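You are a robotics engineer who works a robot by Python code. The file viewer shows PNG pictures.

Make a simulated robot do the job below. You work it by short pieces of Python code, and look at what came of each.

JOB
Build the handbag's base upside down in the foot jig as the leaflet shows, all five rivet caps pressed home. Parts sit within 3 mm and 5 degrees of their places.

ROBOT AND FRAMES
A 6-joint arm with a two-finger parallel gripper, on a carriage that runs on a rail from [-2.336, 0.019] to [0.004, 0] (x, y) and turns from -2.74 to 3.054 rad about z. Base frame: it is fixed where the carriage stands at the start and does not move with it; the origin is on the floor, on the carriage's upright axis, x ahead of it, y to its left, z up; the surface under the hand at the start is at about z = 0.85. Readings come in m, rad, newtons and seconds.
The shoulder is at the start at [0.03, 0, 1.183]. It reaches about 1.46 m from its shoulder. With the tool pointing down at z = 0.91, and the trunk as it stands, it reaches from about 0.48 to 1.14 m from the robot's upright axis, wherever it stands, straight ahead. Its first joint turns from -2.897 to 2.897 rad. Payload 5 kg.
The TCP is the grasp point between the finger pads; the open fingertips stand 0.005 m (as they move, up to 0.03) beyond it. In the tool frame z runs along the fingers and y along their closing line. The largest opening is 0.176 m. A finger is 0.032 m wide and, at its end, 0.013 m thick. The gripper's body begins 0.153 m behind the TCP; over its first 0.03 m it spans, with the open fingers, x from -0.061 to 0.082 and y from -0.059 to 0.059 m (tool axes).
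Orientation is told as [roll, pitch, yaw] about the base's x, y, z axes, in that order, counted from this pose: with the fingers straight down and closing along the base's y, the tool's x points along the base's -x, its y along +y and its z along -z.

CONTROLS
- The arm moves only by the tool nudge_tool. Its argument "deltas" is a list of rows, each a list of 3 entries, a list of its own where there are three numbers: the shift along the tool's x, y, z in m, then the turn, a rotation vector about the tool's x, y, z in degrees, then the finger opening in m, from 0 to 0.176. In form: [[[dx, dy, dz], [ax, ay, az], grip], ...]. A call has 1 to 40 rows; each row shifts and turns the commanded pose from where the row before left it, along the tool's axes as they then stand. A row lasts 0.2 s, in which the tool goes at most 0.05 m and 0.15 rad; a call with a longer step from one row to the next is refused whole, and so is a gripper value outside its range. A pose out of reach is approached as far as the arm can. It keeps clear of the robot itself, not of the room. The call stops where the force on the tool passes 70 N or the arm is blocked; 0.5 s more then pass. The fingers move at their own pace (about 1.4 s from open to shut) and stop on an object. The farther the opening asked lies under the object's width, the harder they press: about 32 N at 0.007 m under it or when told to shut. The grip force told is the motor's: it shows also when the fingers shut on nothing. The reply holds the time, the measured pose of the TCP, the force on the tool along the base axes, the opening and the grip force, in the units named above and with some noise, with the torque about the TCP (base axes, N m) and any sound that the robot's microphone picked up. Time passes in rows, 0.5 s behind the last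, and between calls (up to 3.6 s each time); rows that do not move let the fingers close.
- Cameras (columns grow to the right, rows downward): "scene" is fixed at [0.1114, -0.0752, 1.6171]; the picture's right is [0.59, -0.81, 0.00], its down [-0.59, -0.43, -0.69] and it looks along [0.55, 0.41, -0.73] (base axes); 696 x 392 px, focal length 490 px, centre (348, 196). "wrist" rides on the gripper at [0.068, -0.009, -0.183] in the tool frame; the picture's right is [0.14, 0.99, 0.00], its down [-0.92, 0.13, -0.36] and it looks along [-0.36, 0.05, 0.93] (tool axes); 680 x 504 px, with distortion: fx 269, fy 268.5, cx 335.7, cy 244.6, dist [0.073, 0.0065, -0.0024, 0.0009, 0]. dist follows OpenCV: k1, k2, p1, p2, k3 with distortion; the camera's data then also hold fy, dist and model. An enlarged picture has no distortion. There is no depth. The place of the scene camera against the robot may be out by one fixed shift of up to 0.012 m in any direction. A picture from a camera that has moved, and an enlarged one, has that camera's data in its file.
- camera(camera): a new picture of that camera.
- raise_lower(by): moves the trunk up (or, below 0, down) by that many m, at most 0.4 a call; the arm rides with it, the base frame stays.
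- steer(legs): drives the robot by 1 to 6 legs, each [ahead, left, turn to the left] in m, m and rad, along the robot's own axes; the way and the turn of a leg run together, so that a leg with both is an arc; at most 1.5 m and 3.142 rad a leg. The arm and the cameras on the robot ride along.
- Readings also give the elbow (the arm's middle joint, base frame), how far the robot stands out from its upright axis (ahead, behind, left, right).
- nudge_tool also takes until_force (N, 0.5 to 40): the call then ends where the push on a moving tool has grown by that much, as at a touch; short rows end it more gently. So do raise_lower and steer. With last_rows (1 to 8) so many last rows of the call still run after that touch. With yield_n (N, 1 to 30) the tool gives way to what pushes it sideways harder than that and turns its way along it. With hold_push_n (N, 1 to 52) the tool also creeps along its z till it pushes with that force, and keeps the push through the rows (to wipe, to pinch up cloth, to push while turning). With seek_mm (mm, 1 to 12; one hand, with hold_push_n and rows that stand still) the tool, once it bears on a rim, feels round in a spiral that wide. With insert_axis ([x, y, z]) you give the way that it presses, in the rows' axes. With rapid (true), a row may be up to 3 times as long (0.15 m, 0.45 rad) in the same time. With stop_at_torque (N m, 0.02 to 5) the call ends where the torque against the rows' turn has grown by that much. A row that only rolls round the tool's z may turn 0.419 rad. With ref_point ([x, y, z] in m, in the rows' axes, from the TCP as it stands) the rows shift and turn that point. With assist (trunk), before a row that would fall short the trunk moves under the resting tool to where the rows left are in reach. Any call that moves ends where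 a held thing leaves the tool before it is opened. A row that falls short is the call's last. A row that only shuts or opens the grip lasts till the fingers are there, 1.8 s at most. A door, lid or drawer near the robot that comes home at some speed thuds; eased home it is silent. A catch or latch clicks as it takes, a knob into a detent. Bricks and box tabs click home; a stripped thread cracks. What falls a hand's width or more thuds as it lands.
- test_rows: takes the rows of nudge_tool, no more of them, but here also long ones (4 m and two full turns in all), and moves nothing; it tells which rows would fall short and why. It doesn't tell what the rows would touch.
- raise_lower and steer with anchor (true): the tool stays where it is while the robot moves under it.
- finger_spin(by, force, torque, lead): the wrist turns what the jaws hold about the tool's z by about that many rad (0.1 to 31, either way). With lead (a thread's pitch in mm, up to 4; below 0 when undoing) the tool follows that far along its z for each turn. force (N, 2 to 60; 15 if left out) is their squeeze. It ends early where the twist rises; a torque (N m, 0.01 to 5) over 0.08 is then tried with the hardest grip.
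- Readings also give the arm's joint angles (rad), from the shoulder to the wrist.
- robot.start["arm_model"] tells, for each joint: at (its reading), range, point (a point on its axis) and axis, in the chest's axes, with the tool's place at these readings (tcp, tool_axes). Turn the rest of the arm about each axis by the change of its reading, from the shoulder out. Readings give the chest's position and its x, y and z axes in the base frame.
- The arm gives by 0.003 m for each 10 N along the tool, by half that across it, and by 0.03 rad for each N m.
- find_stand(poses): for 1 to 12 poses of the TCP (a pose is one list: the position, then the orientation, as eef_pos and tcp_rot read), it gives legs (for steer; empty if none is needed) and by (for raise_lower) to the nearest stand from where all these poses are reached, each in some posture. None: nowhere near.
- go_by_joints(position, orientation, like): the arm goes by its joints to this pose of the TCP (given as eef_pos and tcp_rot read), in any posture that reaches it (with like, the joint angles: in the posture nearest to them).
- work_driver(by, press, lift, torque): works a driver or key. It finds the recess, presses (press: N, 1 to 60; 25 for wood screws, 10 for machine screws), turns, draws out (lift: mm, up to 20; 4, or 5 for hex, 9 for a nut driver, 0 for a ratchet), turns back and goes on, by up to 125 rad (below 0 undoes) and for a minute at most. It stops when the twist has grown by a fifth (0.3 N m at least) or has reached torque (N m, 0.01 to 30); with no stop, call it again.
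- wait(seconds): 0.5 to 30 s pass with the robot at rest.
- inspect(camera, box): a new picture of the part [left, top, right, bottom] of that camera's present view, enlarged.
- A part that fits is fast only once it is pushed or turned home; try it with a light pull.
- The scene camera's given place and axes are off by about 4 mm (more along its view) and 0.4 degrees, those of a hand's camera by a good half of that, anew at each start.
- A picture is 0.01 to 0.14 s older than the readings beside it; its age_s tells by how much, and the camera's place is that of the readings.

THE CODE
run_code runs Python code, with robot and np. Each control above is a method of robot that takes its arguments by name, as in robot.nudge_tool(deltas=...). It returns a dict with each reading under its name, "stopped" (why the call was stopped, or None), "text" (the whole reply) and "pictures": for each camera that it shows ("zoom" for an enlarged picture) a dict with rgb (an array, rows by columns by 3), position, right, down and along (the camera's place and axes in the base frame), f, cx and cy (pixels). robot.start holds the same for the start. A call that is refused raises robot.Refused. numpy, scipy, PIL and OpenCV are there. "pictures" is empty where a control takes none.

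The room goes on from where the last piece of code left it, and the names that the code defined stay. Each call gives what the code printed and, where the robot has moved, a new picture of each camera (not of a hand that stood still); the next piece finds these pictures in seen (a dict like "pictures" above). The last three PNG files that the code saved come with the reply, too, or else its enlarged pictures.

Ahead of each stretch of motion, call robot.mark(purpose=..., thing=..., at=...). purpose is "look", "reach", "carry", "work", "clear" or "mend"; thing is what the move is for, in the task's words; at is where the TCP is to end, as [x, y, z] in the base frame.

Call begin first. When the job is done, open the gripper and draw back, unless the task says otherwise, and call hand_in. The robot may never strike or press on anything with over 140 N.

Request:
begin()

```text
The code runs in /workdir/runs/start0.
clock: 0.0
eef_pos: [0.5897, 0.4544, 1.1158]
tcp_rot: [0.0, 0.001, -0.001]
wrist_force: [0.3, -0.1, -0.2]
ft_torque: [-0.02, -0.03, 0.0]
finger_gap: 0.176
grasp_force: 0.0
joint angles: [-0.681, 0.49, 0.0, 1.826, 0.0, 0.826, 0.681]
elbow: [0.2986, 0.2181, 1.738]
trunk travel left (down, up): [-0.15, 0.2]
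robot x, y, heading: [-0.003, 0.0002, -0.005]
stands out: [0.663, 2.567, 0.574, 0.247]
chest position: [-0.0004, 0.0006, 1.1829]
chest axes: [[1.0, 0.0, 0.0], [0.0, 1.0, 0.0], [0.0, 0.0, 1.0]]
at 0 s; pictures: scene, wrist
```

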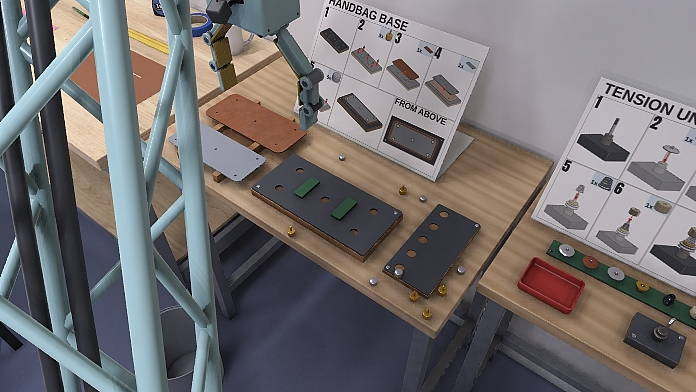

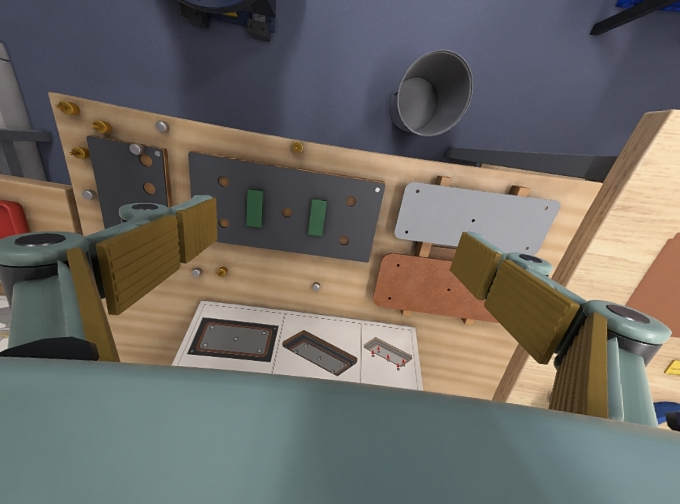

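```python
from PIL import Image
import cv2
print(robot.start.keys())
print(robot.start['arm_model'])
for k,v in robot.start['pictures'].items():
    print(k,{a:b for a,b in v.items() if a!='rgb'})
def save(p,name):
    Image.fromarray(p['rgb']).save(name)
r=robot.inspect(camera='scene',box=[290,0,500,190]); save(r['pictures']['zoom'],'a.png')
print(r['text']); print({a:b for a,b in r['pictures']['zoom'].items() if a!='rgb'})
r=robot.inspect(camera='scene',box=[310,10,410,90]); save(r['pictures']['zoom'],'b.png')
r=robot.inspect(camera='scene',box=[385,30,485,110]); save(r['pictures']['zoom'],'c.png')
```

```text
dict_keys(['stopped', 'text', 'clock', 'eef_pos', 'tcp_rot', 'wrist_force', 'ft_torque', 'finger_gap', 'grasp_force', 'joint angles', 'elbow', 'trunk travel left (down, up)', 'robot x, y, heading', 'stands out', 'chest position', 'chest axes', 'pictures', 'arm_model'])
{'at': [-0.68085, 0.49009, 0.0, 1.82579, 0.0, 0.82589, 0.68085], 'range': [[-2.86234, 2.86234], [-1.46608, 2.05949], [0.0, 0.0], [0.03491, 2.56563], [-2.86234, 2.86234], [-2.00713, 2.00713], [-3.00197, 3.00197]], 'point': [[0.03, 0.0, -0.178], [0.03, 0.0, 0.0], [0.1013, 0.0577, 0.1719], [0.2984, 0.2174, 0.552], [0.4081, 0.3063, 0.483], [0.5908, 0.4543, 0.2662], [0.5908, 0.4543, 0.1962]], 'axis': [[0.0, 0.0, -1.0], [-0.6295, 0.777, 0.0], [0.0, 0.0, 0.0], [-0.6295, 0.777, 0.0], [0.5712, 0.4627, -0.6779], [-0.6295, 0.777, 0.0], [0.0, 0.0, -1.0]], 'slides': [False, False, False, False, False, False, False], 'tcp': [0.5908, 0.4543, -0.0668], 'tool_axes': [[-1.0, -0.0001, 0.0], [-0.0001, 1.0, 0.0], [0.0, 0.0, -1.0]]}
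scene {'position': array([ 0.1114, -0.0752,  1.6171]), 'right': array([ 0.5923, -0.8057,  0.    ]), 'down': array([-0.5869, -0.4314, -0.6852]), 'along': array([ 0.552 ,  0.4058, -0.7284]), 'f': 489.6, 'cx': 348.0, 'cy': 196.0, 'age_s': 0.12}
wrist {'position': array([0.5242, 0.4454, 1.2984]), 'right': array([-1.372e-01,  9.906e-01, -8.000e-04]), 'down': array([0.9227, 0.1281, 0.3637]), 'along': array([ 0.3605,  0.0491, -0.9315]), 'f': 269.0, 'cx': 335.7, 'cy': 244.6, 'fy': 268.5, 'dist': array([ 0.073 ,  0.0065, -0.0024,  0.0009,  0.    ]), 'model': 'radial', 'age_s': 0.119}
2.06 times; it has an f, cx and cy of its own
{'position': array([ 0.1114, -0.0752,  1.6171]), 'right': array([ 0.5923, -0.8057,  0.    ]), 'down': array([-0.5869, -0.4314, -0.6852]), 'along': array([ 0.552 ,  0.4058, -0.7284]), 'f': 1010.1, 'cx': 251.0, 'cy': 404.4, 'age_s': 0.12}
at 0 s; pictures: a.png, b.png, c.png
```

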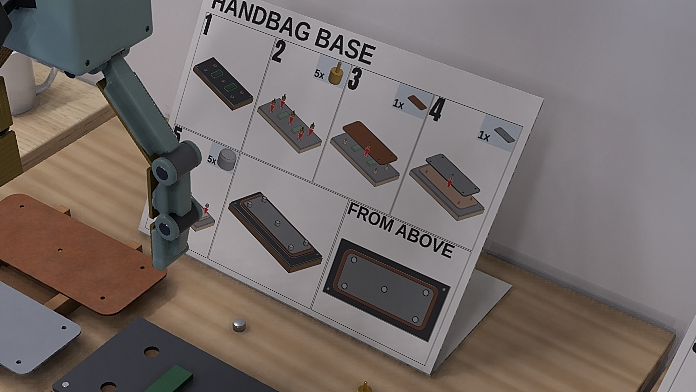

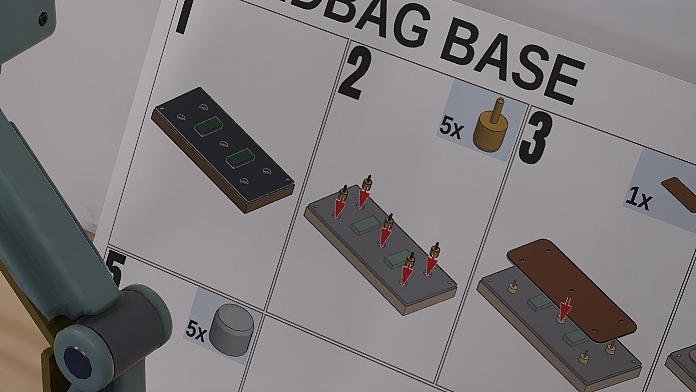

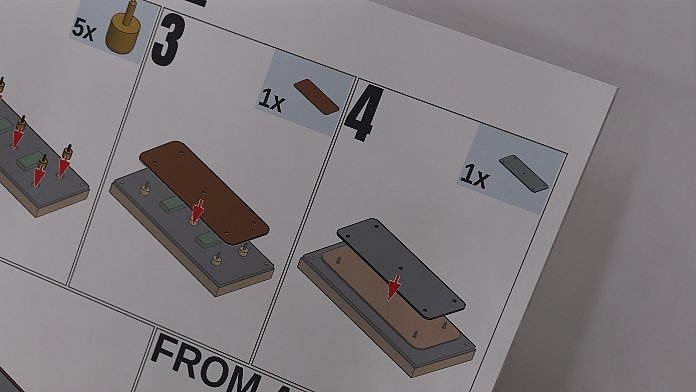

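```python
r=robot.inspect(camera='scene',box=[330,85,450,175]); save(r['pictures']['zoom'],'a.png')
r=robot.inspect(camera='scene',box=[350,180,500,330]); save(r['pictures']['zoom'],'b.png')
r=robot.inspect(camera='scene',box=[160,85,420,265]); save(r['pictures']['zoom'],'c.png')
```

```text
at 0 s; pictures: a.png, b.png, c.png
```

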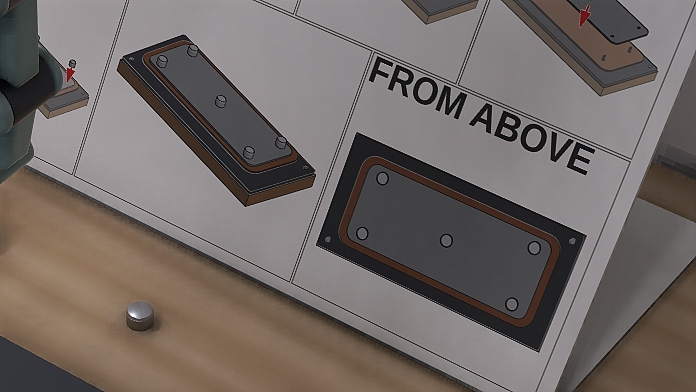

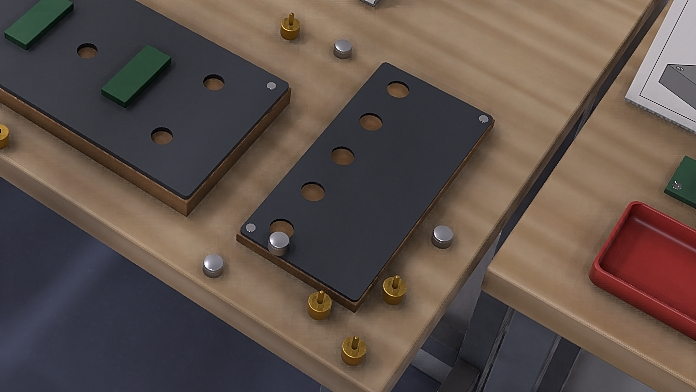

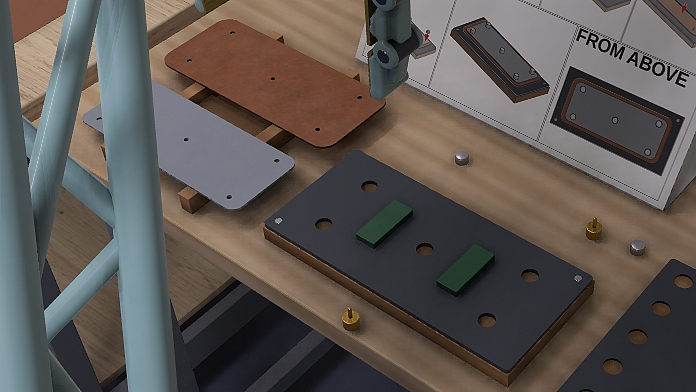

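```python
r=robot.inspect(camera='wrist',box=[40,80,240,230]); save(r['pictures']['zoom'],'a.png')
print({a:b for a,b in r['pictures']['zoom'].items() if a!='rgb'}, r['pictures']['zoom']['rgb'].shape)
r=robot.inspect(camera='wrist',box=[170,130,400,310]); save(r['pictures']['zoom'],'b.png')
r=robot.inspect(camera='wrist',box=[360,160,580,340]); save(r['pictures']['zoom'],'c.png')
```

```text
{'position': array([0.5242, 0.4454, 1.2984]), 'right': array([-1.372e-01,  9.906e-01, -8.000e-04]), 'down': array([0.9227, 0.1281, 0.3637]), 'along': array([ 0.3605,  0.0491, -0.9315]), 'f': 935.8, 'cx': 976.7, 'cy': 551.7, 'age_s': 0.119} (507, 680, 3)
at 0 s; pictures: a.png, b.png, c.png
```

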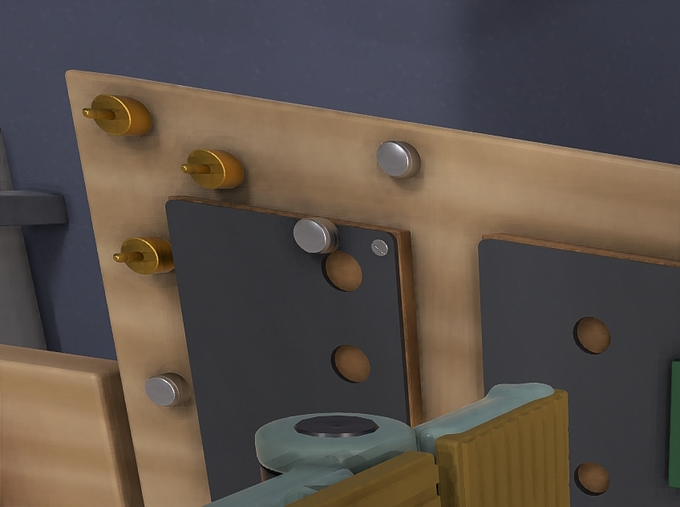

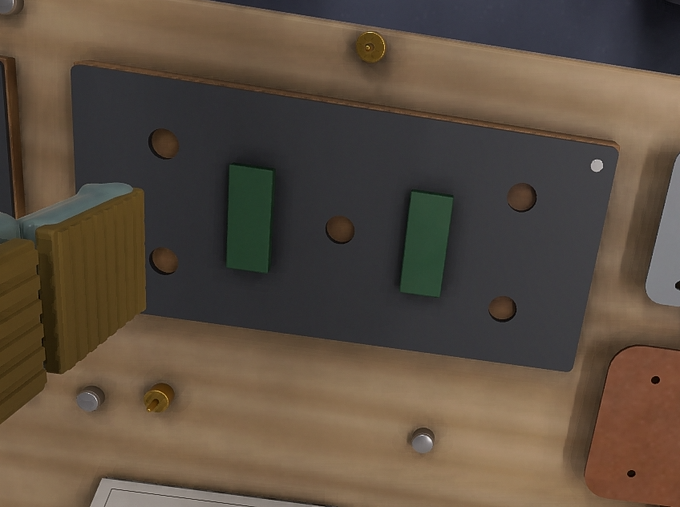

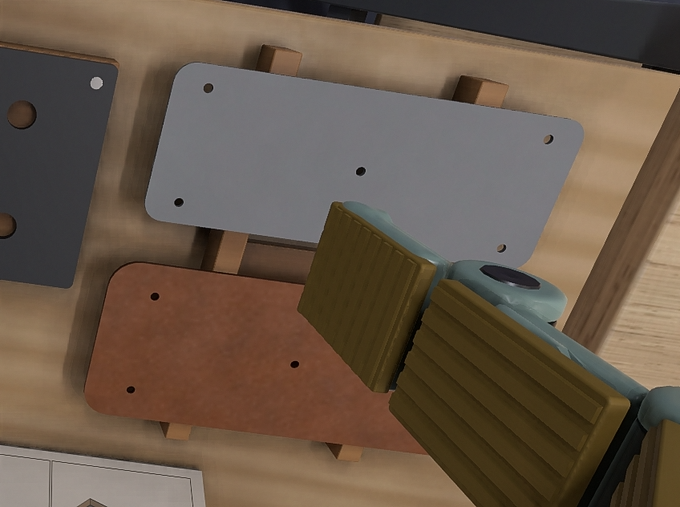

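```python
from scipy.spatial.transform import Rotation as Rot
import pickle
np.set_printoptions(precision=4,suppress=True,linewidth=150)
def Rc(p): return np.array([p['right'],p['down'],p['along']],float)
def ray(p,u,v):
    if 'dist' in p and p.get('dist') is not None:
        K=np.array([[p['f'],0,p['cx']],[0,p['fy'],p['cy']],[0,0,1]])
        x,y=cv2.undistortPoints(np.array([[[u,v]]],float),K,np.array(p['dist'],float))[0,0]
    else: x,y=(u-p['cx'])/p['f'],(v-p['cy'])/p['f']
    d=Rc(p).T@np.array([x,y,1.]); return np.array(p['position'],float),d/np.linalg.norm(d)
def onz(p,u,v,z):
    o,d=ray(p,u,v); return o+d*(z-o[2])/d[2]
def proj(p,X):
    X=np.atleast_2d(X); c=(X-np.array(p['position']))@Rc(p).T
    if 'dist' in p and p.get('dist') is not None:
        K=np.array([[p['f'],0,p['cx']],[0,p['fy'],p['cy']],[0,0,1]])
        o=cv2.projectPoints(c,np.zeros(3),np.zeros(3),K,np.array(p['dist'],float))[0][:,0]
    else: o=np.c_[p['cx']+p['f']*c[:,0]/c[:,2],p['cy']+p['f']*c[:,1]/c[:,2]]
    return o[0] if len(o)==1 else o
def tri(rays):
    A=np.zeros((3,3));b=np.zeros(3)
    for o,d in rays:
        M=np.eye(3)-np.outer(d,d);A+=M;b+=M@o
    X=np.linalg.solve(A,b)
    return X,[np.linalg.norm(np.cross(X-o,d)) for o,d in rays]
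S0=robot.start['pictures']['scene'];W0=robot.start['pictures']['wrist']
pts={'f1':((402,191),(222,272)),'f2':((291,232),(297,147)),'f3':((441,290),(79,152)),'f4':((414,297),(101,128)),'f5':((427,315),(67,107)),
'c1':((342,157),(316,286)),'c2':((422,199),(196,273)),'c3':((461,270),(88,195)),'c4':((398,271),(136,149)),'c5':((374,282),(162,126)),
'h0':((325,199.5),(287,212)),'h1':((300,170),(344,240)),'h2':((279,187),(351,201)),'h3':((374,211),(225,223)),'h4':((354,231.5),(224,181)),'scr':((258,186),(377,189))}
for k,(a,b) in pts.items():
    X,e=tri([ray(S0,*a),ray(W0,*b)]);print(k,X,np.round(e,4))
def zoom(cam,box):
    return robot.inspect(camera=cam,box=[int(x) for x in box])['pictures']['zoom']
z=zoom('scene',[385,255,475,330]);save(z,'a.png');print(z['f'],z['rgb'].shape)
z=zoom('scene',[240,150,360,250]);save(z,'b.png')
z=zoom('scene',[160,88,310,190]);save(z,'c.png')
```

```text
f1 [0.7807 0.2684 0.8456] [0.0021 0.0021]
f2 [0.5453 0.3868 0.8484] [0.0004 0.0004]
f3 [0.6025 0.0751 0.8543] [0.0014 0.0014]
f4 [0.5638 0.1079 0.8499] [0.0017 0.0017]
f5 [0.5451 0.0709 0.8505] [0.0011 0.0011]
c1 [0.7926 0.4434 0.8407] [0.0003 0.0003]
c2 [0.7888 0.2217 0.8438] [0.0032 0.0032]
c3 [0.6685 0.0676 0.847 ] [0.0014 0.0014]
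c4 [0.5843 0.1577 0.8631] [0. 0.]
c5 [0.5481 0.1864 0.8446] [0.0005 0.0005]
h0 [0.6478 0.3799 0.8599] [0.0005 0.0005]
h1 [0.6848 0.481  0.8596] [0.0014 0.0014]
h2 [0.6152 0.4816 0.8624] [0.0018 0.0018]
h3 [0.682  0.2786 0.8595] [0.0009 0.0009]
h4 [0.612  0.2791 0.8617] [0.001 0.001]
scr [0.5903 0.5195 0.8634] [0.0017 0.0017]
2558.9 (392, 696, 3)
at 0 s; pictures: a.png, b.png, c.png
```

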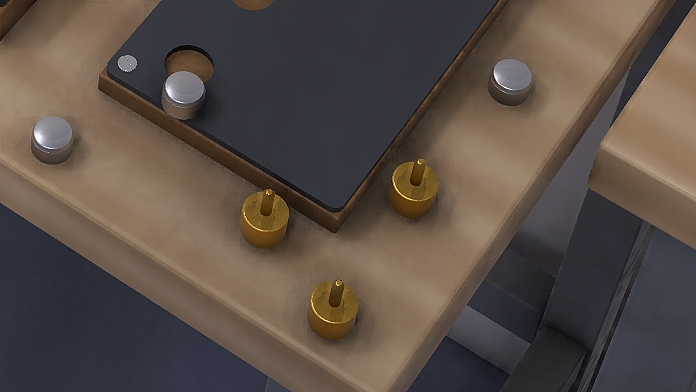

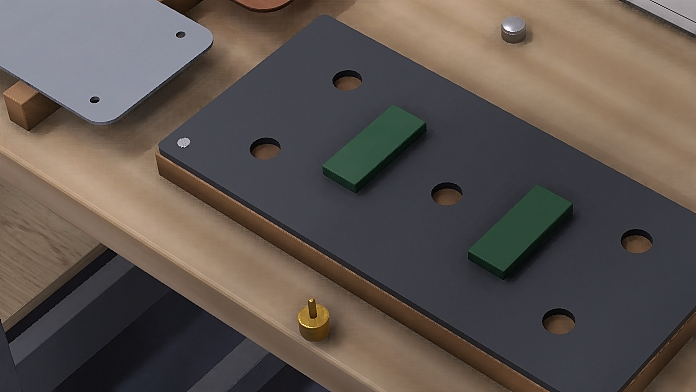

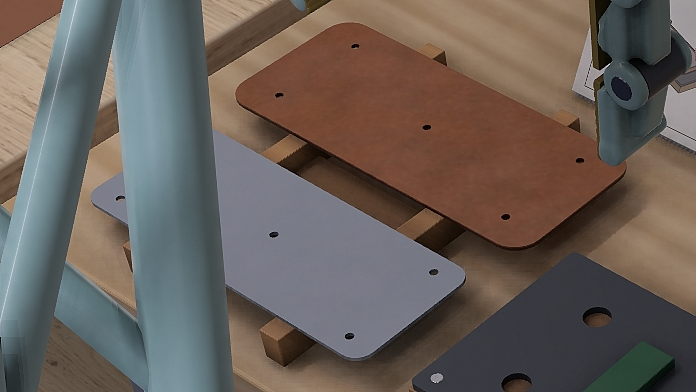

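```python
P0={k:tri([ray(S0,*a),ray(W0,*b)])[0] for k,(a,b) in pts.items()}
def look(cam,X,full,mag=6):
    u,v=proj(full,X); H,W=full['rgb'].shape[:2]
    w,h=W/mag,H/mag
    l=min(max(u-w/2,0),W-w);t=min(max(v-h/2,0),H-h)
    return zoom(cam,[round(l),round(t),round(l+w),round(t+h)])
def crop(p,X,half=80,scale=1):
    u,v=proj(p,X);u0,v0=int(round(u))-half,int(round(v))-half
    im=Image.fromarray(p['rgb']).crop((u0,v0,u0+2*half,v0+2*half))
    if scale!=1: im=im.resize((int(2*half*scale),)*2,Image.BICUBIC)
    return im,(u0,v0)
from PIL import ImageDraw
def sheet(ims,cols,name,labels=None):
    w,h=ims[0].size;rows=(len(ims)+cols-1)//cols
    S=Image.new('RGB',(w*cols,h*rows))
    for i,im in enumerate(ims):
        S.paste(im,((i%cols)*w,(i//cols)*h))
        if labels: ImageDraw.Draw(S).text(((i%cols)*w+3,(i//cols)*h+3),str(labels[i]),fill=(255,255,0))
    S.save(name)
Z0={'scene':{},'wrist':{}}
for k,X in P0.items():
    Z0['scene'][k]=look('scene',X,S0);Z0['wrist'][k]=look('wrist',X,W0)
for cam,n in (('scene','a.png'),('wrist','b.png')):
    sheet([crop(Z0[cam][k],P0[k],65,2)[0] for k in P0],4,n,list(P0))
print(Z0['wrist']['f1']['f'],Z0['scene']['f1']['f'])
```

```text
1630.1 2937.5
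at 0 s; pictures: a.png, b.png
```

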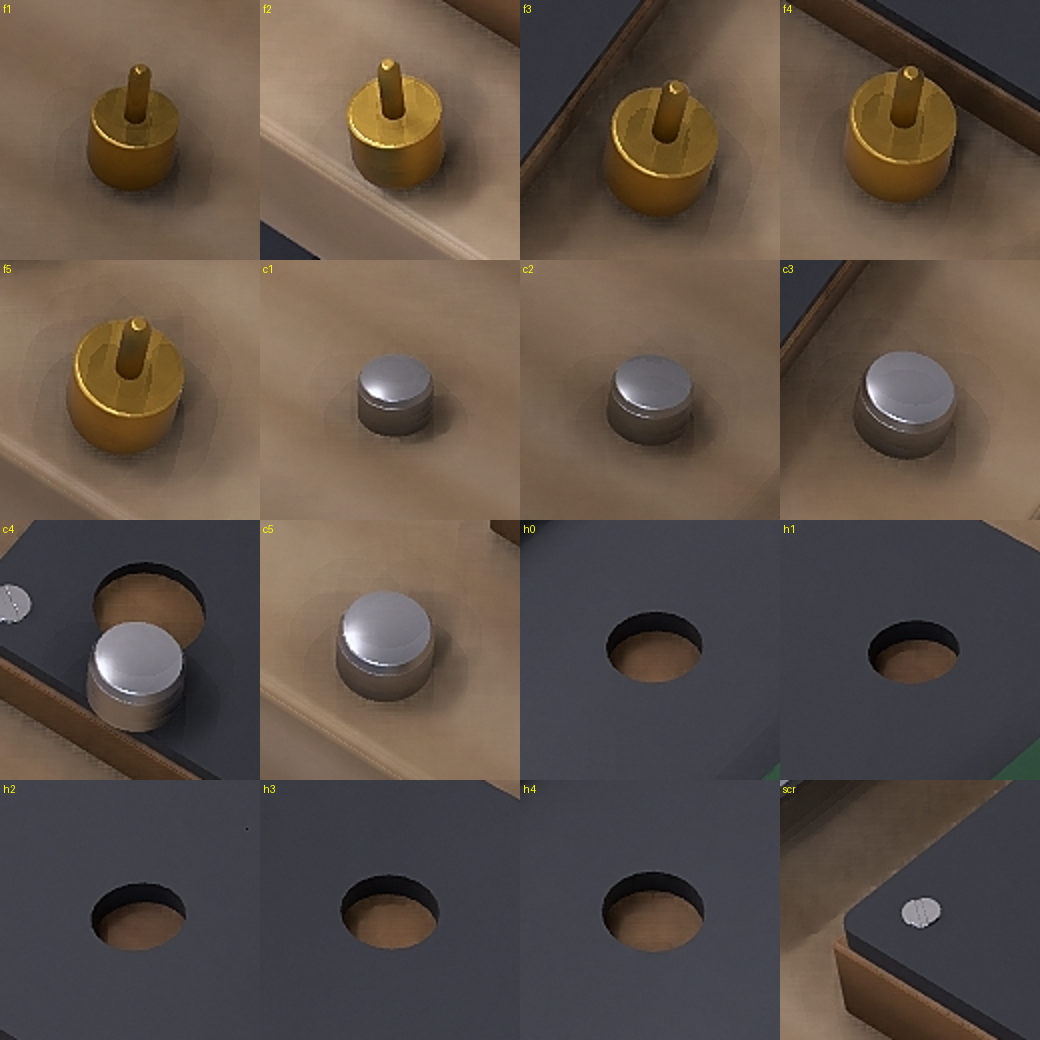

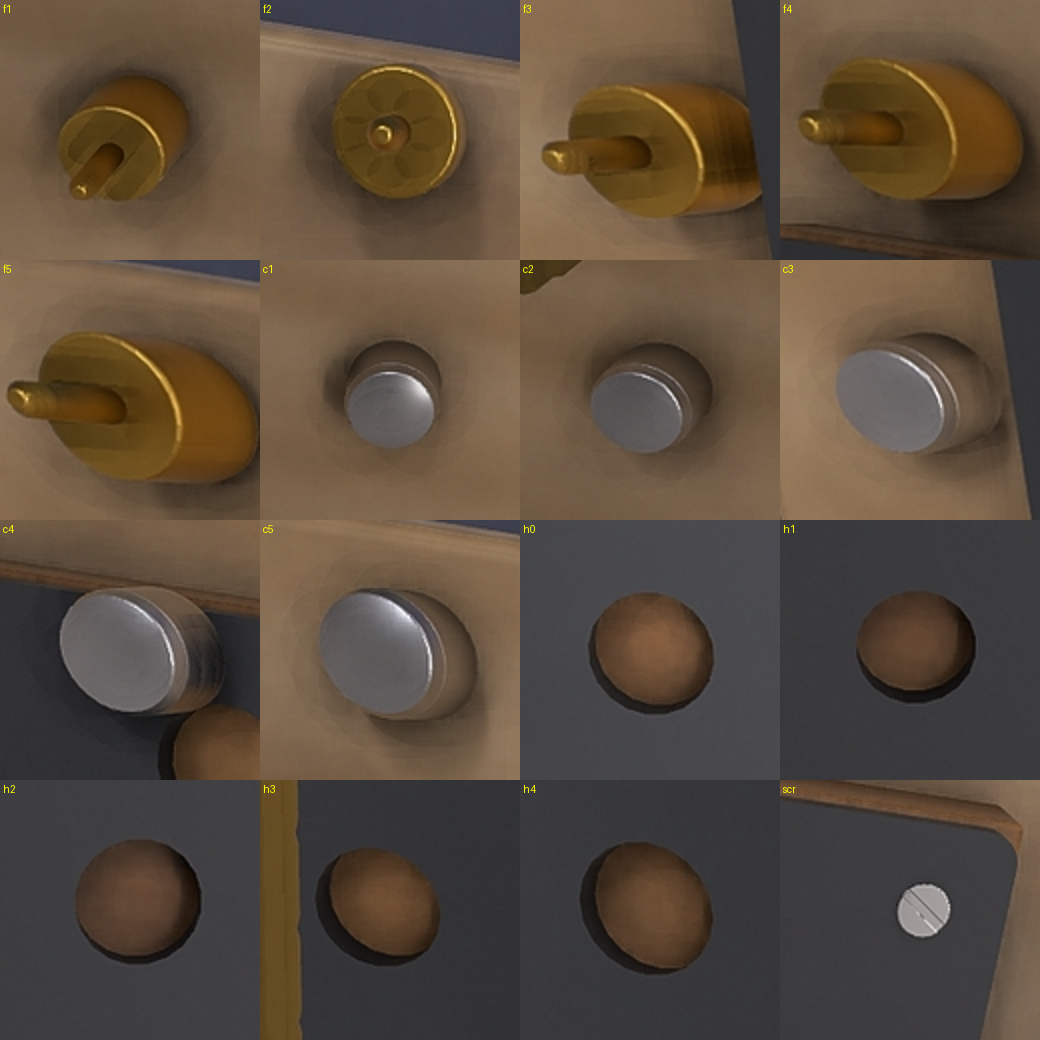

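```python
import time
from scipy import ndimage as ndi, optimize as opt
def onz_many(p,uv,z):
    uv=np.asarray(uv,float)
    d=np.c_[(uv[:,0]-p['cx'])/p['f'],(uv[:,1]-p['cy'])/p['f'],np.ones(len(uv))]@Rc(p)
    o=np.array(p['position']);return o+d*((z-o[2])/d[:,2])[:,None]
def circ(C,r,n=72):
    t=np.arange(n)*2*np.pi/n;return np.array(C)+r*np.c_[np.cos(t),np.sin(t),0*t]
def fitcirc(xy,r=None,s=1e-4):
    c=xy.mean(0);r0=np.linalg.norm(xy-c,axis=1).mean()
    if r is None:
        o=opt.least_squares(lambda q:np.linalg.norm(xy-q[:2],axis=1)-q[2],[*c,r0],loss='cauchy',f_scale=s,x_scale=1e-3);return o.x[:2],o.x[2],np.median(np.abs(o.fun))
    o=opt.least_squares(lambda q:np.linalg.norm(xy-q[:2],axis=1)-r,c,loss='cauchy',f_scale=s,x_scale=1e-3);return o.x,r,np.median(np.abs(o.fun))
def samp(img,uv):
    return np.stack([ndi.map_coordinates(img[...,c],[uv[...,1],uv[...,0]],order=1,mode='nearest') for c in range(3)],-1)
def rim(p,C,r,out=1.45,thr=11,iters=3,n=72,dbg=None):
    "outer edge of a blob on a plain ground; C on the plane of the edge. returns centre (3d on plane), radius, residual, edge px"
    img=ndi.gaussian_filter(p['rgb'].astype(float),(0.6,0.6,0));C=np.array(C,float);rr=r
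    for it in range(iters):
        rs=np.linspace(out*rr,0.3*rr,160);t=np.arange(n)*2*np.pi/n
        X=C+np.stack([rs[None]*np.cos(t)[:,None],rs[None]*np.sin(t)[:,None],0*rs[None]*t[:,None]],-1)
        uv=proj(p,X.reshape(-1,3)).reshape(n,-1,2);col=samp(img,uv)
        bg=np.median(col[:,:10].reshape(-1,3),0)
        E=[];U=[]
        for i in range(n):
            b=np.median(col[i,:10],0)
            if np.linalg.norm(b-bg)>2.5*thr: continue
            d=np.linalg.norm(col[i]-b,axis=1);j=np.argmax(d>thr)
            if d[j]<=thr or j==0: continue
            step=np.linalg.norm(uv[i,1]-uv[i,0]);w=max(2,int(3.0/step))
            m=d[j:j+w].max();k=np.argmax(d>max(m/2,thr*0.6))
            if k==0: continue
            a=(max(m/2,thr*0.6)-d[k-1])/(d[k]-d[k-1]);E.append(X[i,k-1]*(1-a)+X[i,k]*a);U.append(uv[i,k-1]*(1-a)+uv[i,k]*a)
        E=np.array(E);c,r1,res=fitcirc(E[:,:2]);C[:2]=c;rr=np.clip(r1,0.8*r,1.2*r)
    return C,r1,res,np.array(U)
obs0={}
for k in ['h0','h1','h2','h3','h4','scr']:
    rays=[]
    for cam in ('scene','wrist'):
        p=Z0[cam][k];C,r,res,U=rim(p,P0[k],0.0085 if k!='scr' else 0.0035,out=1.5 if k!='scr' else 2.2)
        rays.append(ray(p,*proj(p,C)));print(k,cam,C,round(r*1e3,2),round(res*1e3,3),len(U))
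        obs0[cam,k]=rays[-1]
    print('   ',tri(rays))
```

```text
h0 scene [0.6489 0.3798 0.8599] 8.45 0.034 72
h0 wrist [0.6481 0.3798 0.8599] 8.61 0.025 72
    (array([0.6483, 0.3797, 0.8602]), [np.float64(0.0002749893906770916), np.float64(0.00027498939067698323)])
h1 scene [0.6849 0.4802 0.8596] 8.44 0.033 72
h1 wrist [0.6841 0.4817 0.8596] 8.6 0.027 72
    (array([0.6854, 0.4815, 0.858 ]), [np.float64(0.0006371380386043632), np.float64(0.0006371380386044895)])
h2 scene [0.6148 0.4796 0.8624] 8.42 0.045 72
h2 wrist [0.614  0.4824 0.8624] 8.55 0.022 72
    (array([0.6155, 0.482 , 0.8597]), [np.float64(0.0010656486579863095), np.float64(0.0010656486579862622)])
h3 scene [0.6817 0.2785 0.8595] 8.44 0.042 72
h3 wrist [0.6819 0.2768 0.8595] 8.62 0.027 59
    (array([0.6809, 0.2777, 0.8611]), [np.float64(0.0004439838005546631), np.float64(0.00044398380055477287)])
h4 scene [0.612  0.2788 0.8617] 8.44 0.029 72
h4 wrist [0.6118 0.2784 0.8617] 8.58 0.026 72
    (array([0.6117, 0.2786, 0.862 ]), [np.float64(6.121916638123888e-05), np.float64(6.121916638110876e-05)])
scr scene [0.5912 0.5181 0.8634] 3.46 0.045 72
scr wrist [0.59   0.5213 0.8634] 3.45 0.027 72
    (array([0.5915, 0.5209, 0.8608]), [np.float64(0.0014260676319483101), np.float64(0.0014260676319481883)])
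at 0 s; pictures: none, as the robot has not moved
```

```python
def ortho(p,z,x0,x1,y0,y1,res=0.0005):
    # picture: right = -y, down = -x (as seen from the robot)
    xs=np.arange(x1,x0,-res);ys=np.arange(y1,y0,-res)
    X=np.stack(np.broadcast_arrays(xs[:,None],ys[None],z),-1).reshape(-1,3)
    uv=proj(p,X).reshape(len(xs),len(ys),2).astype(np.float32)
    im=Image.fromarray(cv2.remap(p['rgb'],uv[...,0],uv[...,1],cv2.INTER_CUBIC));d=ImageDraw.Draw(im)
    st=0.05 if res>0.0002 else 0.01
    for x in np.arange(np.ceil(x0/st)*st,x1,st):
        r=(x1-x)/res;d.line([(0,r),(12,r)],fill=(255,255,0));d.text((14,r-5),'%.2f'%x,fill=(255,255,0))
        for y in np.arange(np.ceil(y0/st)*st,y1,st):
            c=(y1-y)/res;d.line([(c-3,r),(c+3,r)],fill=(0,255,255));d.line([(c,r-3),(c,r+3)],fill=(0,255,255))
    for y in np.arange(np.ceil(y0/st)*st,y1,st):
        c=(y1-y)/res;d.text((c-10,2),'%.2f'%y,fill=(255,255,0))
    return im
zs=zoom('scene',[340,170,500,345]);ortho(zs,0.852,0.5,0.83,0.02,0.32,0.0004).save('a.png')
zw=zoom('wrist',[360,160,580,340]);ortho(zw,0.86,0.52,0.85,0.48,0.85,0.0004).save('b.png')
zs2=zoom('scene',[160,88,310,190]);ortho(zs2,0.86,0.52,0.85,0.48,0.85,0.0004).save('c.png')
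# plate holes
def dark_centre(p,u,v,w=9):
    g=p['rgb'].astype(float);u0,v0=int(u)-w,int(v)-w;a=g[v0:v0+2*w+1,u0:u0+2*w+1]
    bg=np.median(np.r_[a[0],a[-1],a[:,0],a[:,-1]],0);m=np.linalg.norm(a-bg,axis=2)>25
    m=ndi.binary_fill_holes(m);c=ndi.center_of_mass(m);return u0+c[1],v0+c[0]
PL={'L0':((427,127),(294,364)),'L1':((580,160),(130,389)),'L2':((505,217),(154,296)),
'B0':((273,234),(360,171)),'B1':((433,272),(178,202)),'B2':((349,336),(208,88)),'B4':((121,198),(548,139))}
for k,(a,b) in PL.items():
    X,e=tri([ray(zs2,*dark_centre(zs2,*a)),ray(zw,*dark_centre(zw,*b))]);P0[k]=X;print(k,X,np.round(e,4))
```

```text
L0 [0.7578 0.6888 0.8548] [0.0015 0.0015]
L1 [0.7904 0.5847 0.8564] [0.0005 0.0005]
L2 [0.72   0.5848 0.8579] [0.0009 0.0009]
B0 [0.6213 0.6851 0.8619] [0.0022 0.0022]
B1 [0.6552 0.5841 0.8602] [0.0015 0.0015]
B2 [0.5854 0.5838 0.8623] [0.0019 0.0019]
B4 [0.587  0.7799 0.8687] [0.004 0.004]
at 0 s; pictures: a.png, b.png, c.png
```

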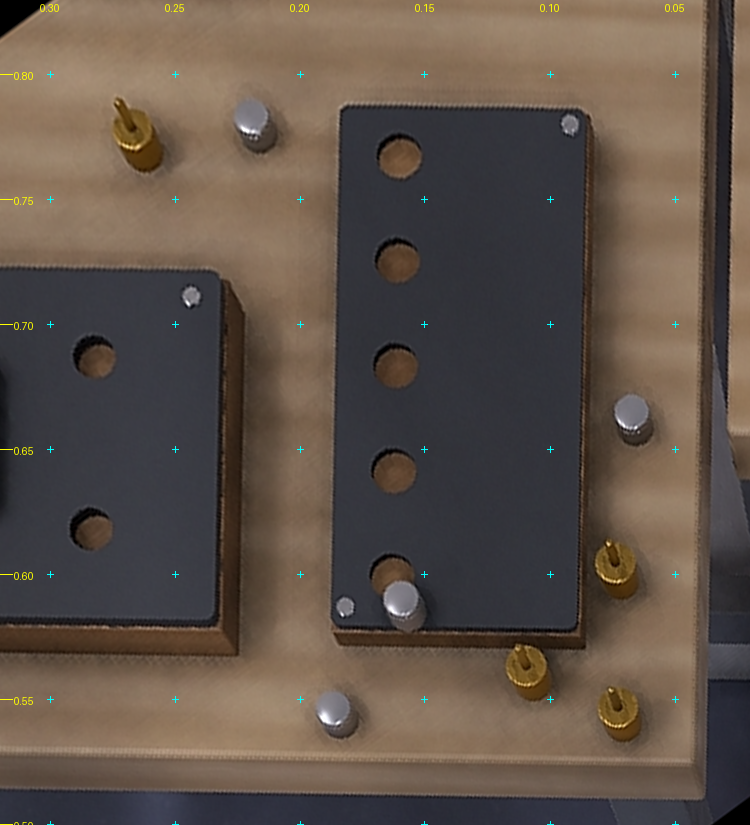

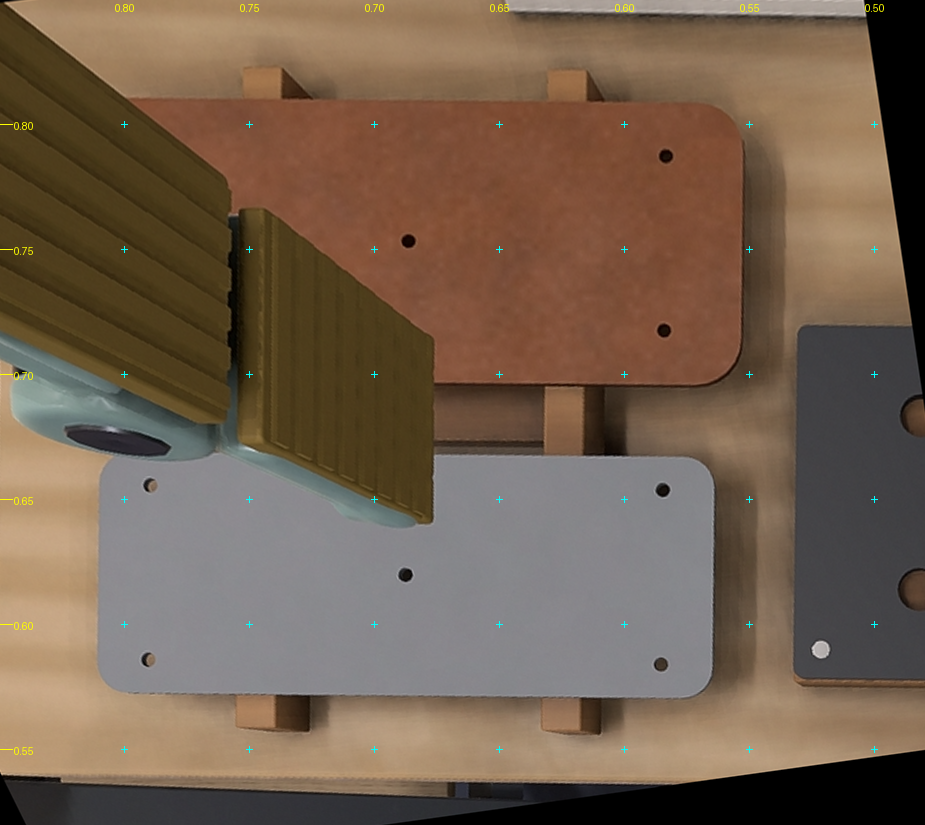

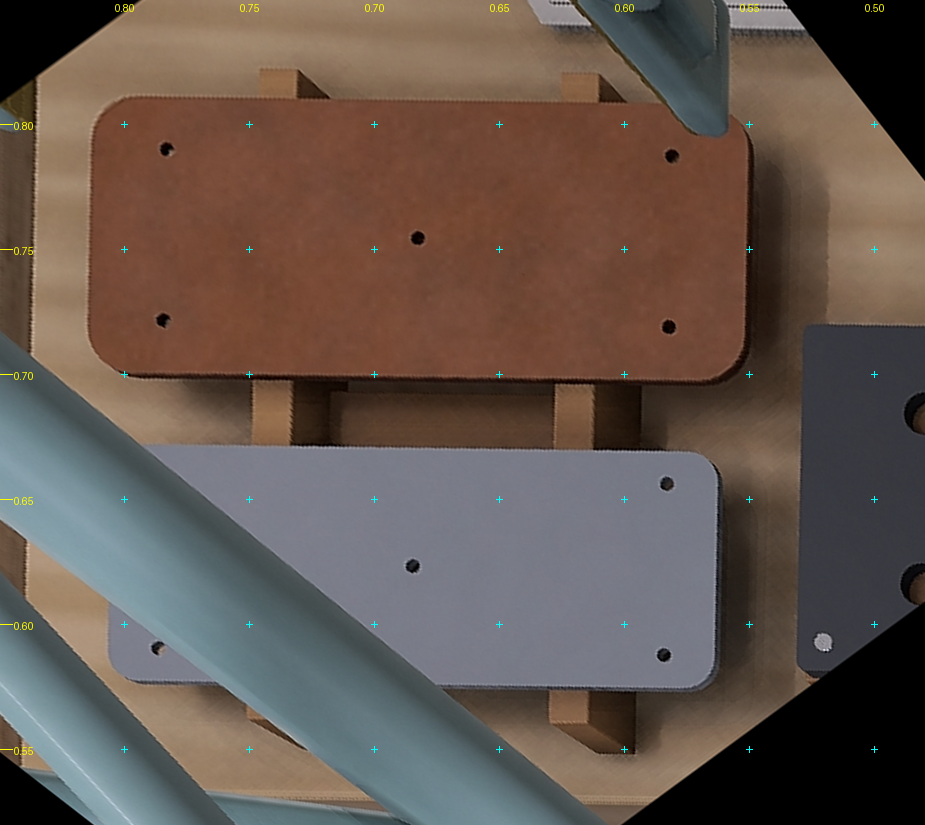

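```python
for i in range(3):
    r=robot.camera(camera='wrist');print(r.keys(),r['text'][:300]);p=r['pictures']['wrist'];print(p['position'],p['right'],p['along'],p['age_s'])
def footmask(p):
    a=p['rgb'].astype(float);a=ndi.gaussian_filter(a,(0.7,0.7,0))
    return (a[...,0]-a[...,2])/(a[...,0]+1)
ims=[]
for cam in ('scene','wrist'):
    for k in ['f1','f2','f3','f4','f5']:
        p=dict(Z0[cam][k]);m=footmask(p);p['rgb']=np.dstack([np.clip(m*255,0,255).astype(np.uint8)]*3);ims.append(crop(p,P0[k],70,1.6)[0])
sheet(ims,5,'a.png')
```

```text
dict_keys(['stopped', 'text', 'taken', 'pictures']) taken
[0.5242 0.4454 1.2984] [-0.1372  0.9906 -0.0008] [ 0.3605  0.0491 -0.9315] 0.119
dict_keys(['stopped', 'text', 'taken', 'pictures']) taken
[0.5242 0.4454 1.2984] [-0.1372  0.9906 -0.0008] [ 0.3605  0.0491 -0.9315] 0.119
dict_keys(['stopped', 'text', 'taken', 'pictures']) taken
[0.5242 0.4454 1.2984] [-0.1372  0.9906 -0.0008] [ 0.3605  0.0491 -0.9315] 0.119
at 0 s; pictures: a.png
```

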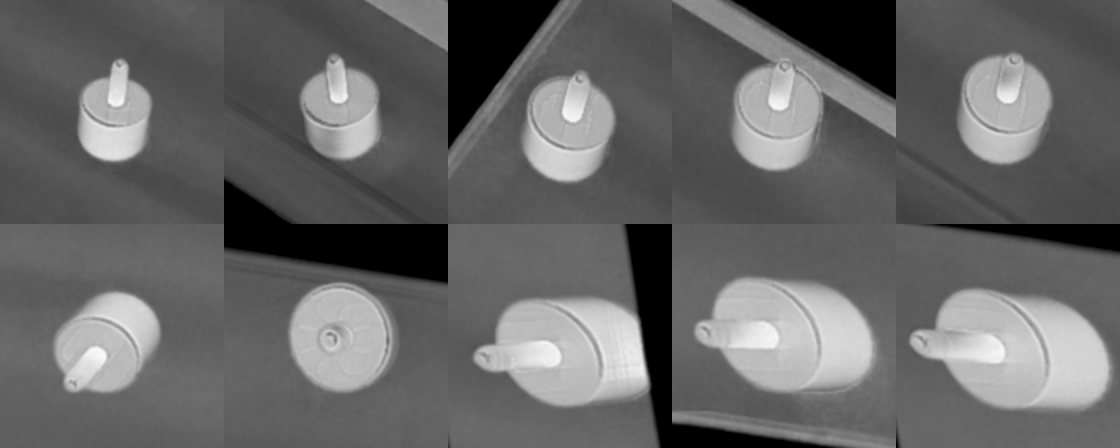

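```python
from scipy.spatial import ConvexHull
def contour_of(m,thr,uv,maxr):
    M=(m>thr).astype(np.uint8);M=cv2.morphologyEx(M,cv2.MORPH_CLOSE,np.ones((5,5),np.uint8));M=ndi.binary_fill_holes(M)
    L,n=ndi.label(M);yy,xx=np.nonzero(L);i=np.argmin((xx-uv[0])**2+(yy-uv[1])**2);M=(L==L[yy[i],xx[i]])
    up=cv2.resize(ndi.gaussian_filter(M.astype(np.float32),1.0),None,fx=3,fy=3,interpolation=cv2.INTER_LINEAR)
    c=max(cv2.findContours((up>0.5).astype(np.uint8),cv2.RETR_EXTERNAL,cv2.CHAIN_APPROX_NONE)[0],key=len)[:,0].astype(float)
    c=(c+0.5)/3-0.5;c=c[np.linalg.norm(c-uv,axis=1)<maxr]
    return c[::max(1,len(c)//200)]
def sd_hull(pts2,q):
    e=ConvexHull(pts2).equations;return (q@e[:,:2].T+e[:,2]).max(1)
def lathe(B,prof,n=48): return np.vstack([circ(np.array(B)+[0,0,z],r,n) for r,z in prof])
def foot_parts(B,sh):
    R,H,r,h=sh
    return [lathe(B,[(R-0.0008,0),(R,0.0008),(R,H-0.0003),(R-0.0003,H)]),lathe(B,[(r,H),(r,H+h-0.0015),(r*0.5,H+h)])]
def sil_res(p,parts,c): return np.min([sd_hull(proj(p,q),c) for q in parts],0)
FC={(cam,k):contour_of(footmask(Z0[cam][k]),0.55,proj(Z0[cam][k],P0[k]),90) for cam in Z0 for k in ['f1','f2','f3','f4','f5']}
for k in ['f1','f2','f3','f4','f5']:
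  for cam in ('scene','wrist'):
    p=Z0[cam][k]
    o=opt.least_squares(lambda q:sil_res(p,foot_parts([q[0],q[1],0.839],q[2:]),FC[cam,k]),[*P0[k][:2],0.008,0.012,0.002,0.013],loss='soft_l1',f_scale=0.5,x_scale=1e-3,diff_step=None)
    print(k,cam,o.x[:2],o.x[2:]*1e3,np.median(np.abs(o.fun)).round(2))
```

```text
f1 scene [0.7791 0.2671] [ 7.5974 12.7287  1.8247 12.1543] 0.29
f1 wrist [0.7819 0.2677] [ 7.8117 13.0373  1.9267 11.8955] 0.42
f2 scene [0.5472 0.3873] [ 7.4724 12.7788  1.812  11.3864] 0.57
f2 wrist [0.5457 0.3865] [ 8.359   2.8304  2.     13.    ] 0.16
f3 scene [0.6055 0.0739] [ 7.5817 12.9454  1.7133 11.9362] 0.44
f3 wrist [0.6063 0.0688] [ 8.0026 10.9894  1.8864 12.4208] 0.5
f4 scene [0.5715 0.1129] [14.5787  1.1     3.4934 14.0275] 13.4
f4 wrist [0.5639 0.1063] [ 7.8925 13.112   1.869  12.2417] 0.57
f5 scene [0.5478 0.0729] [ 7.5679 12.9438  1.8838 11.5525] 0.42
f5 wrist [0.5472 0.0688] [ 7.8061 13.0544  1.9162 12.0788] 0.43
at 0 s; pictures: none, as the robot has not moved
```

```python
R0=np.diag([-1.,1,-1])
def Rof(rpy): return Rot.from_euler('xyz',rpy).as_matrix()@R0
def Ryaw(deg): return Rof([0,0,np.radians(deg)])
class St: pass
st=St();st.p=np.array(robot.start['eef_pos'],float);st.R=Ryaw(0);st.g=0.176;st.last=robot.start;st.log=[]
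def rows_from(poses,grips,p=None,R=None):
    p=st.p.copy() if p is None else p;R=st.R.copy() if R is None else R;rows=[]
    for (q,Q),g in zip(poses,grips):
        rows.append([[float(x) for x in R.T@(q-p)],[float(x) for x in np.degrees(Rot.from_matrix(R.T@Q).as_rotvec())],float(g)]);p,R=q,Q
    return rows
def plan(way,R1=None,vmax=0.04,wmax=0.125,rnd=0.03,rot_span=(0,1),nmin=2,acc=0.014):
    "smooth path from the commanded pose through corner points; returns poses, one per row"
    P=[st.p]+[np.array(w,float) for w in way];R1=st.R if R1 is None else R1
    D=[P[0]]
    for i in range(1,len(P)-1):
        a,b,c=P[i-1],P[i],P[i+1];la,lc=np.linalg.norm(a-b),np.linalg.norm(c-b)
        ra=min(rnd,la*0.5);rc=min(rnd,lc*0.5);s=b+(a-b)/la*ra;e=b+(c-b)/lc*rc
        for t in np.linspace(0,1,12): D.append((1-t)**2*s+2*t*(1-t)*b+t*t*e)
    D.append(P[-1]);D=np.array(D);L=np.r_[0,np.cumsum(np.linalg.norm(np.diff(D,axis=0),axis=1)+1e-12)]
    rv=Rot.from_matrix(st.R.T@R1).as_rotvec();ang=np.linalg.norm(rv)
    for n in range(nmin,41):
        k=np.arange(n);w=np.minimum(np.minimum(k+0.6,n-k-0.4)*acc,vmax);
        if w.sum()<L[-1] : continue
        s=np.cumsum(w)/w.sum()
        f=np.clip((s-rot_span[0])/(rot_span[1]-rot_span[0]),0,1)
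        if np.max(np.diff(np.r_[0,f]))*ang<=wmax: break
    else: raise ValueError('too long')
    return [(np.array([np.interp(si*L[-1],L,D[:,j]) for j in range(3)]),st.R@Rot.from_rotvec(rv*fi).as_matrix()) for si,fi in zip(s,f)]
def report(r):
    print('t',r['clock'],'pos',np.array(r['eef_pos']),'rot',r['tcp_rot'],'cmd',st.p,'F',r['wrist_force'],'T',r['ft_torque'],'gap',r['finger_gap'],'gf',r['grasp_force'],'stop',r['stopped'])
    extra=[l for l in r['text'].split('\n') if not any(l.startswith(k) for k in ['clock','eef_pos','tcp_rot','wrist_force','ft_torque','finger_gap','grasp_force','joint','elbow','trunk','robot x','stands','chest'])]
    if extra: print('   ',extra)
def run(poses,g=None,**kw):
    if g is None: g=st.g
    gs=[g]*len(poses) if np.isscalar(g) else g
    r=robot.nudge_tool(deltas=rows_from(poses,gs),**kw)
    st.p,st.R=poses[-1][0].copy(),poses[-1][1].copy();st.g=gs[-1];st.last=r
    st.log.append((st.p.copy(),st.R.copy(),{k:v for k,v in r.items() if k!='pictures'},{c:{a:b for a,b in p.items() if a!='rgb'} for c,p in r['pictures'].items()}))
    report(r)
    if r['stopped']: st.p=np.array(r['eef_pos'],float)
    return r
tgt=[0.546,0.3865,0.925]
ps=plan([tgt]);print(len(ps))
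print(robot.test_rows(deltas=rows_from(ps,[0.036]*len(ps)))['text'])
robot.mark(purpose='reach',thing='foot',at=tgt)
r=run(ps,0.036)
print(r['text'])
```

```text
8
every row is in reach
t 2.1 pos [0.5446 0.386  0.9255] rot [0.004, -0.001, 0.001] cmd [0.546  0.3865 0.925 ] F [-0.3, 0.1, 0.1] T [0.06, -0.04, 0.04] gap 0.0365 gf 0.1 stop None
clock: 2.1
eef_pos: [0.5446, 0.386, 0.9255]
tcp_rot: [0.004, -0.001, 0.001]
wrist_force: [-0.3, 0.1, 0.1]
ft_torque: [0.06, -0.04, 0.04]
finger_gap: 0.0365
grasp_force: 0.1
joint angles: [-0.642, 0.639, 0.0, 2.117, 0.01, 0.38, 0.632]
elbow: [0.3704, 0.2525, 1.6791]
joints allow a turn about the tool's z of: [2.269, -3.665]
trunk travel left (down, up): [-0.15, 0.2]
robot x, y, heading: [-0.0031, 0.0002, -0.005]
stands out: [0.615, 2.567, 0.453, 0.247]
chest position: [-0.0005, 0.0005, 1.1829]
chest axes: [[1.0, 0.0, 0.0001], [0.0, 1.0, 0.0001], [-0.0001, -0.0001, 1.0]]
at 2 s; pictures: scene, wrist
```

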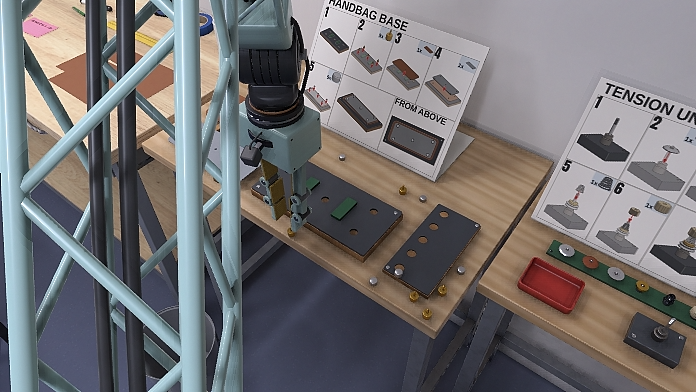

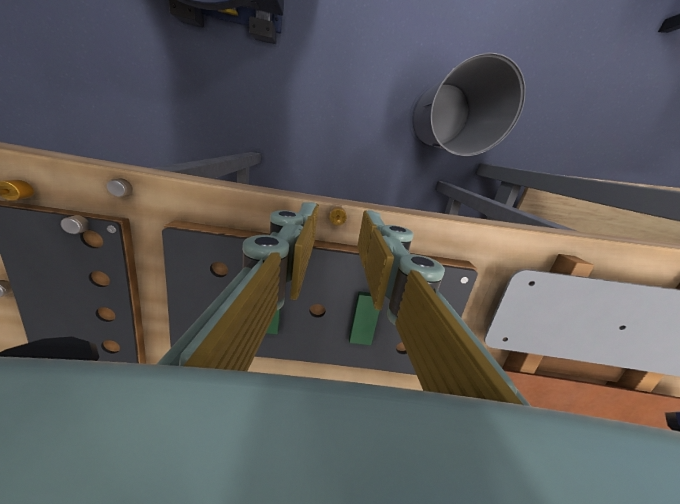

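```python
W1=seen['wrist'];S1=seen['scene']
print({a:b for a,b in W1.items() if a!='rgb'})
Rt=Rof(r['tcp_rot']);print('cam in tool',Rt.T@(W1['position']-np.array(r['eef_pos'])), (Rc(W1)@Rt))
r0=robot.start;Rt0=Rof(r0['tcp_rot']);print('cam in tool0',Rt0.T@(W0['position']-np.array(r0['eef_pos'])), (Rc(W0)@Rt0))
zf=zoom('wrist',[282,190,395,310]);save(zf,'a.png')
zsf=zoom('scene',[250,180,330,245]);save(zsf,'b.png')
save(zoom('scene',[290,55,390,135]),'c.png')
```

```text
{'position': array([0.4792, 0.3757, 1.1084]), 'right': array([-0.139 ,  0.9902,  0.0059]), 'down': array([0.9228, 0.1273, 0.3637]), 'along': array([ 0.3594,  0.056 , -0.9315]), 'f': 269.0, 'cx': 335.7, 'cy': 244.6, 'fy': 268.5, 'dist': array([ 0.073 ,  0.0065, -0.0024,  0.0009,  0.    ]), 'model': 'radial', 'age_s': 0.115}
cam in tool [ 0.0652 -0.0095 -0.183 ] [[ 0.138   0.9904 -0.0021]
 [-0.9233  0.1278 -0.3623]
 [-0.3585  0.0519  0.9321]]
cam in tool0 [ 0.0657 -0.0091 -0.1825] [[ 0.1382  0.9905  0.0009]
 [-0.9222  0.129  -0.3646]
 [-0.3614  0.0495  0.9311]]
at 2 s; pictures: a.png, b.png, c.png
```

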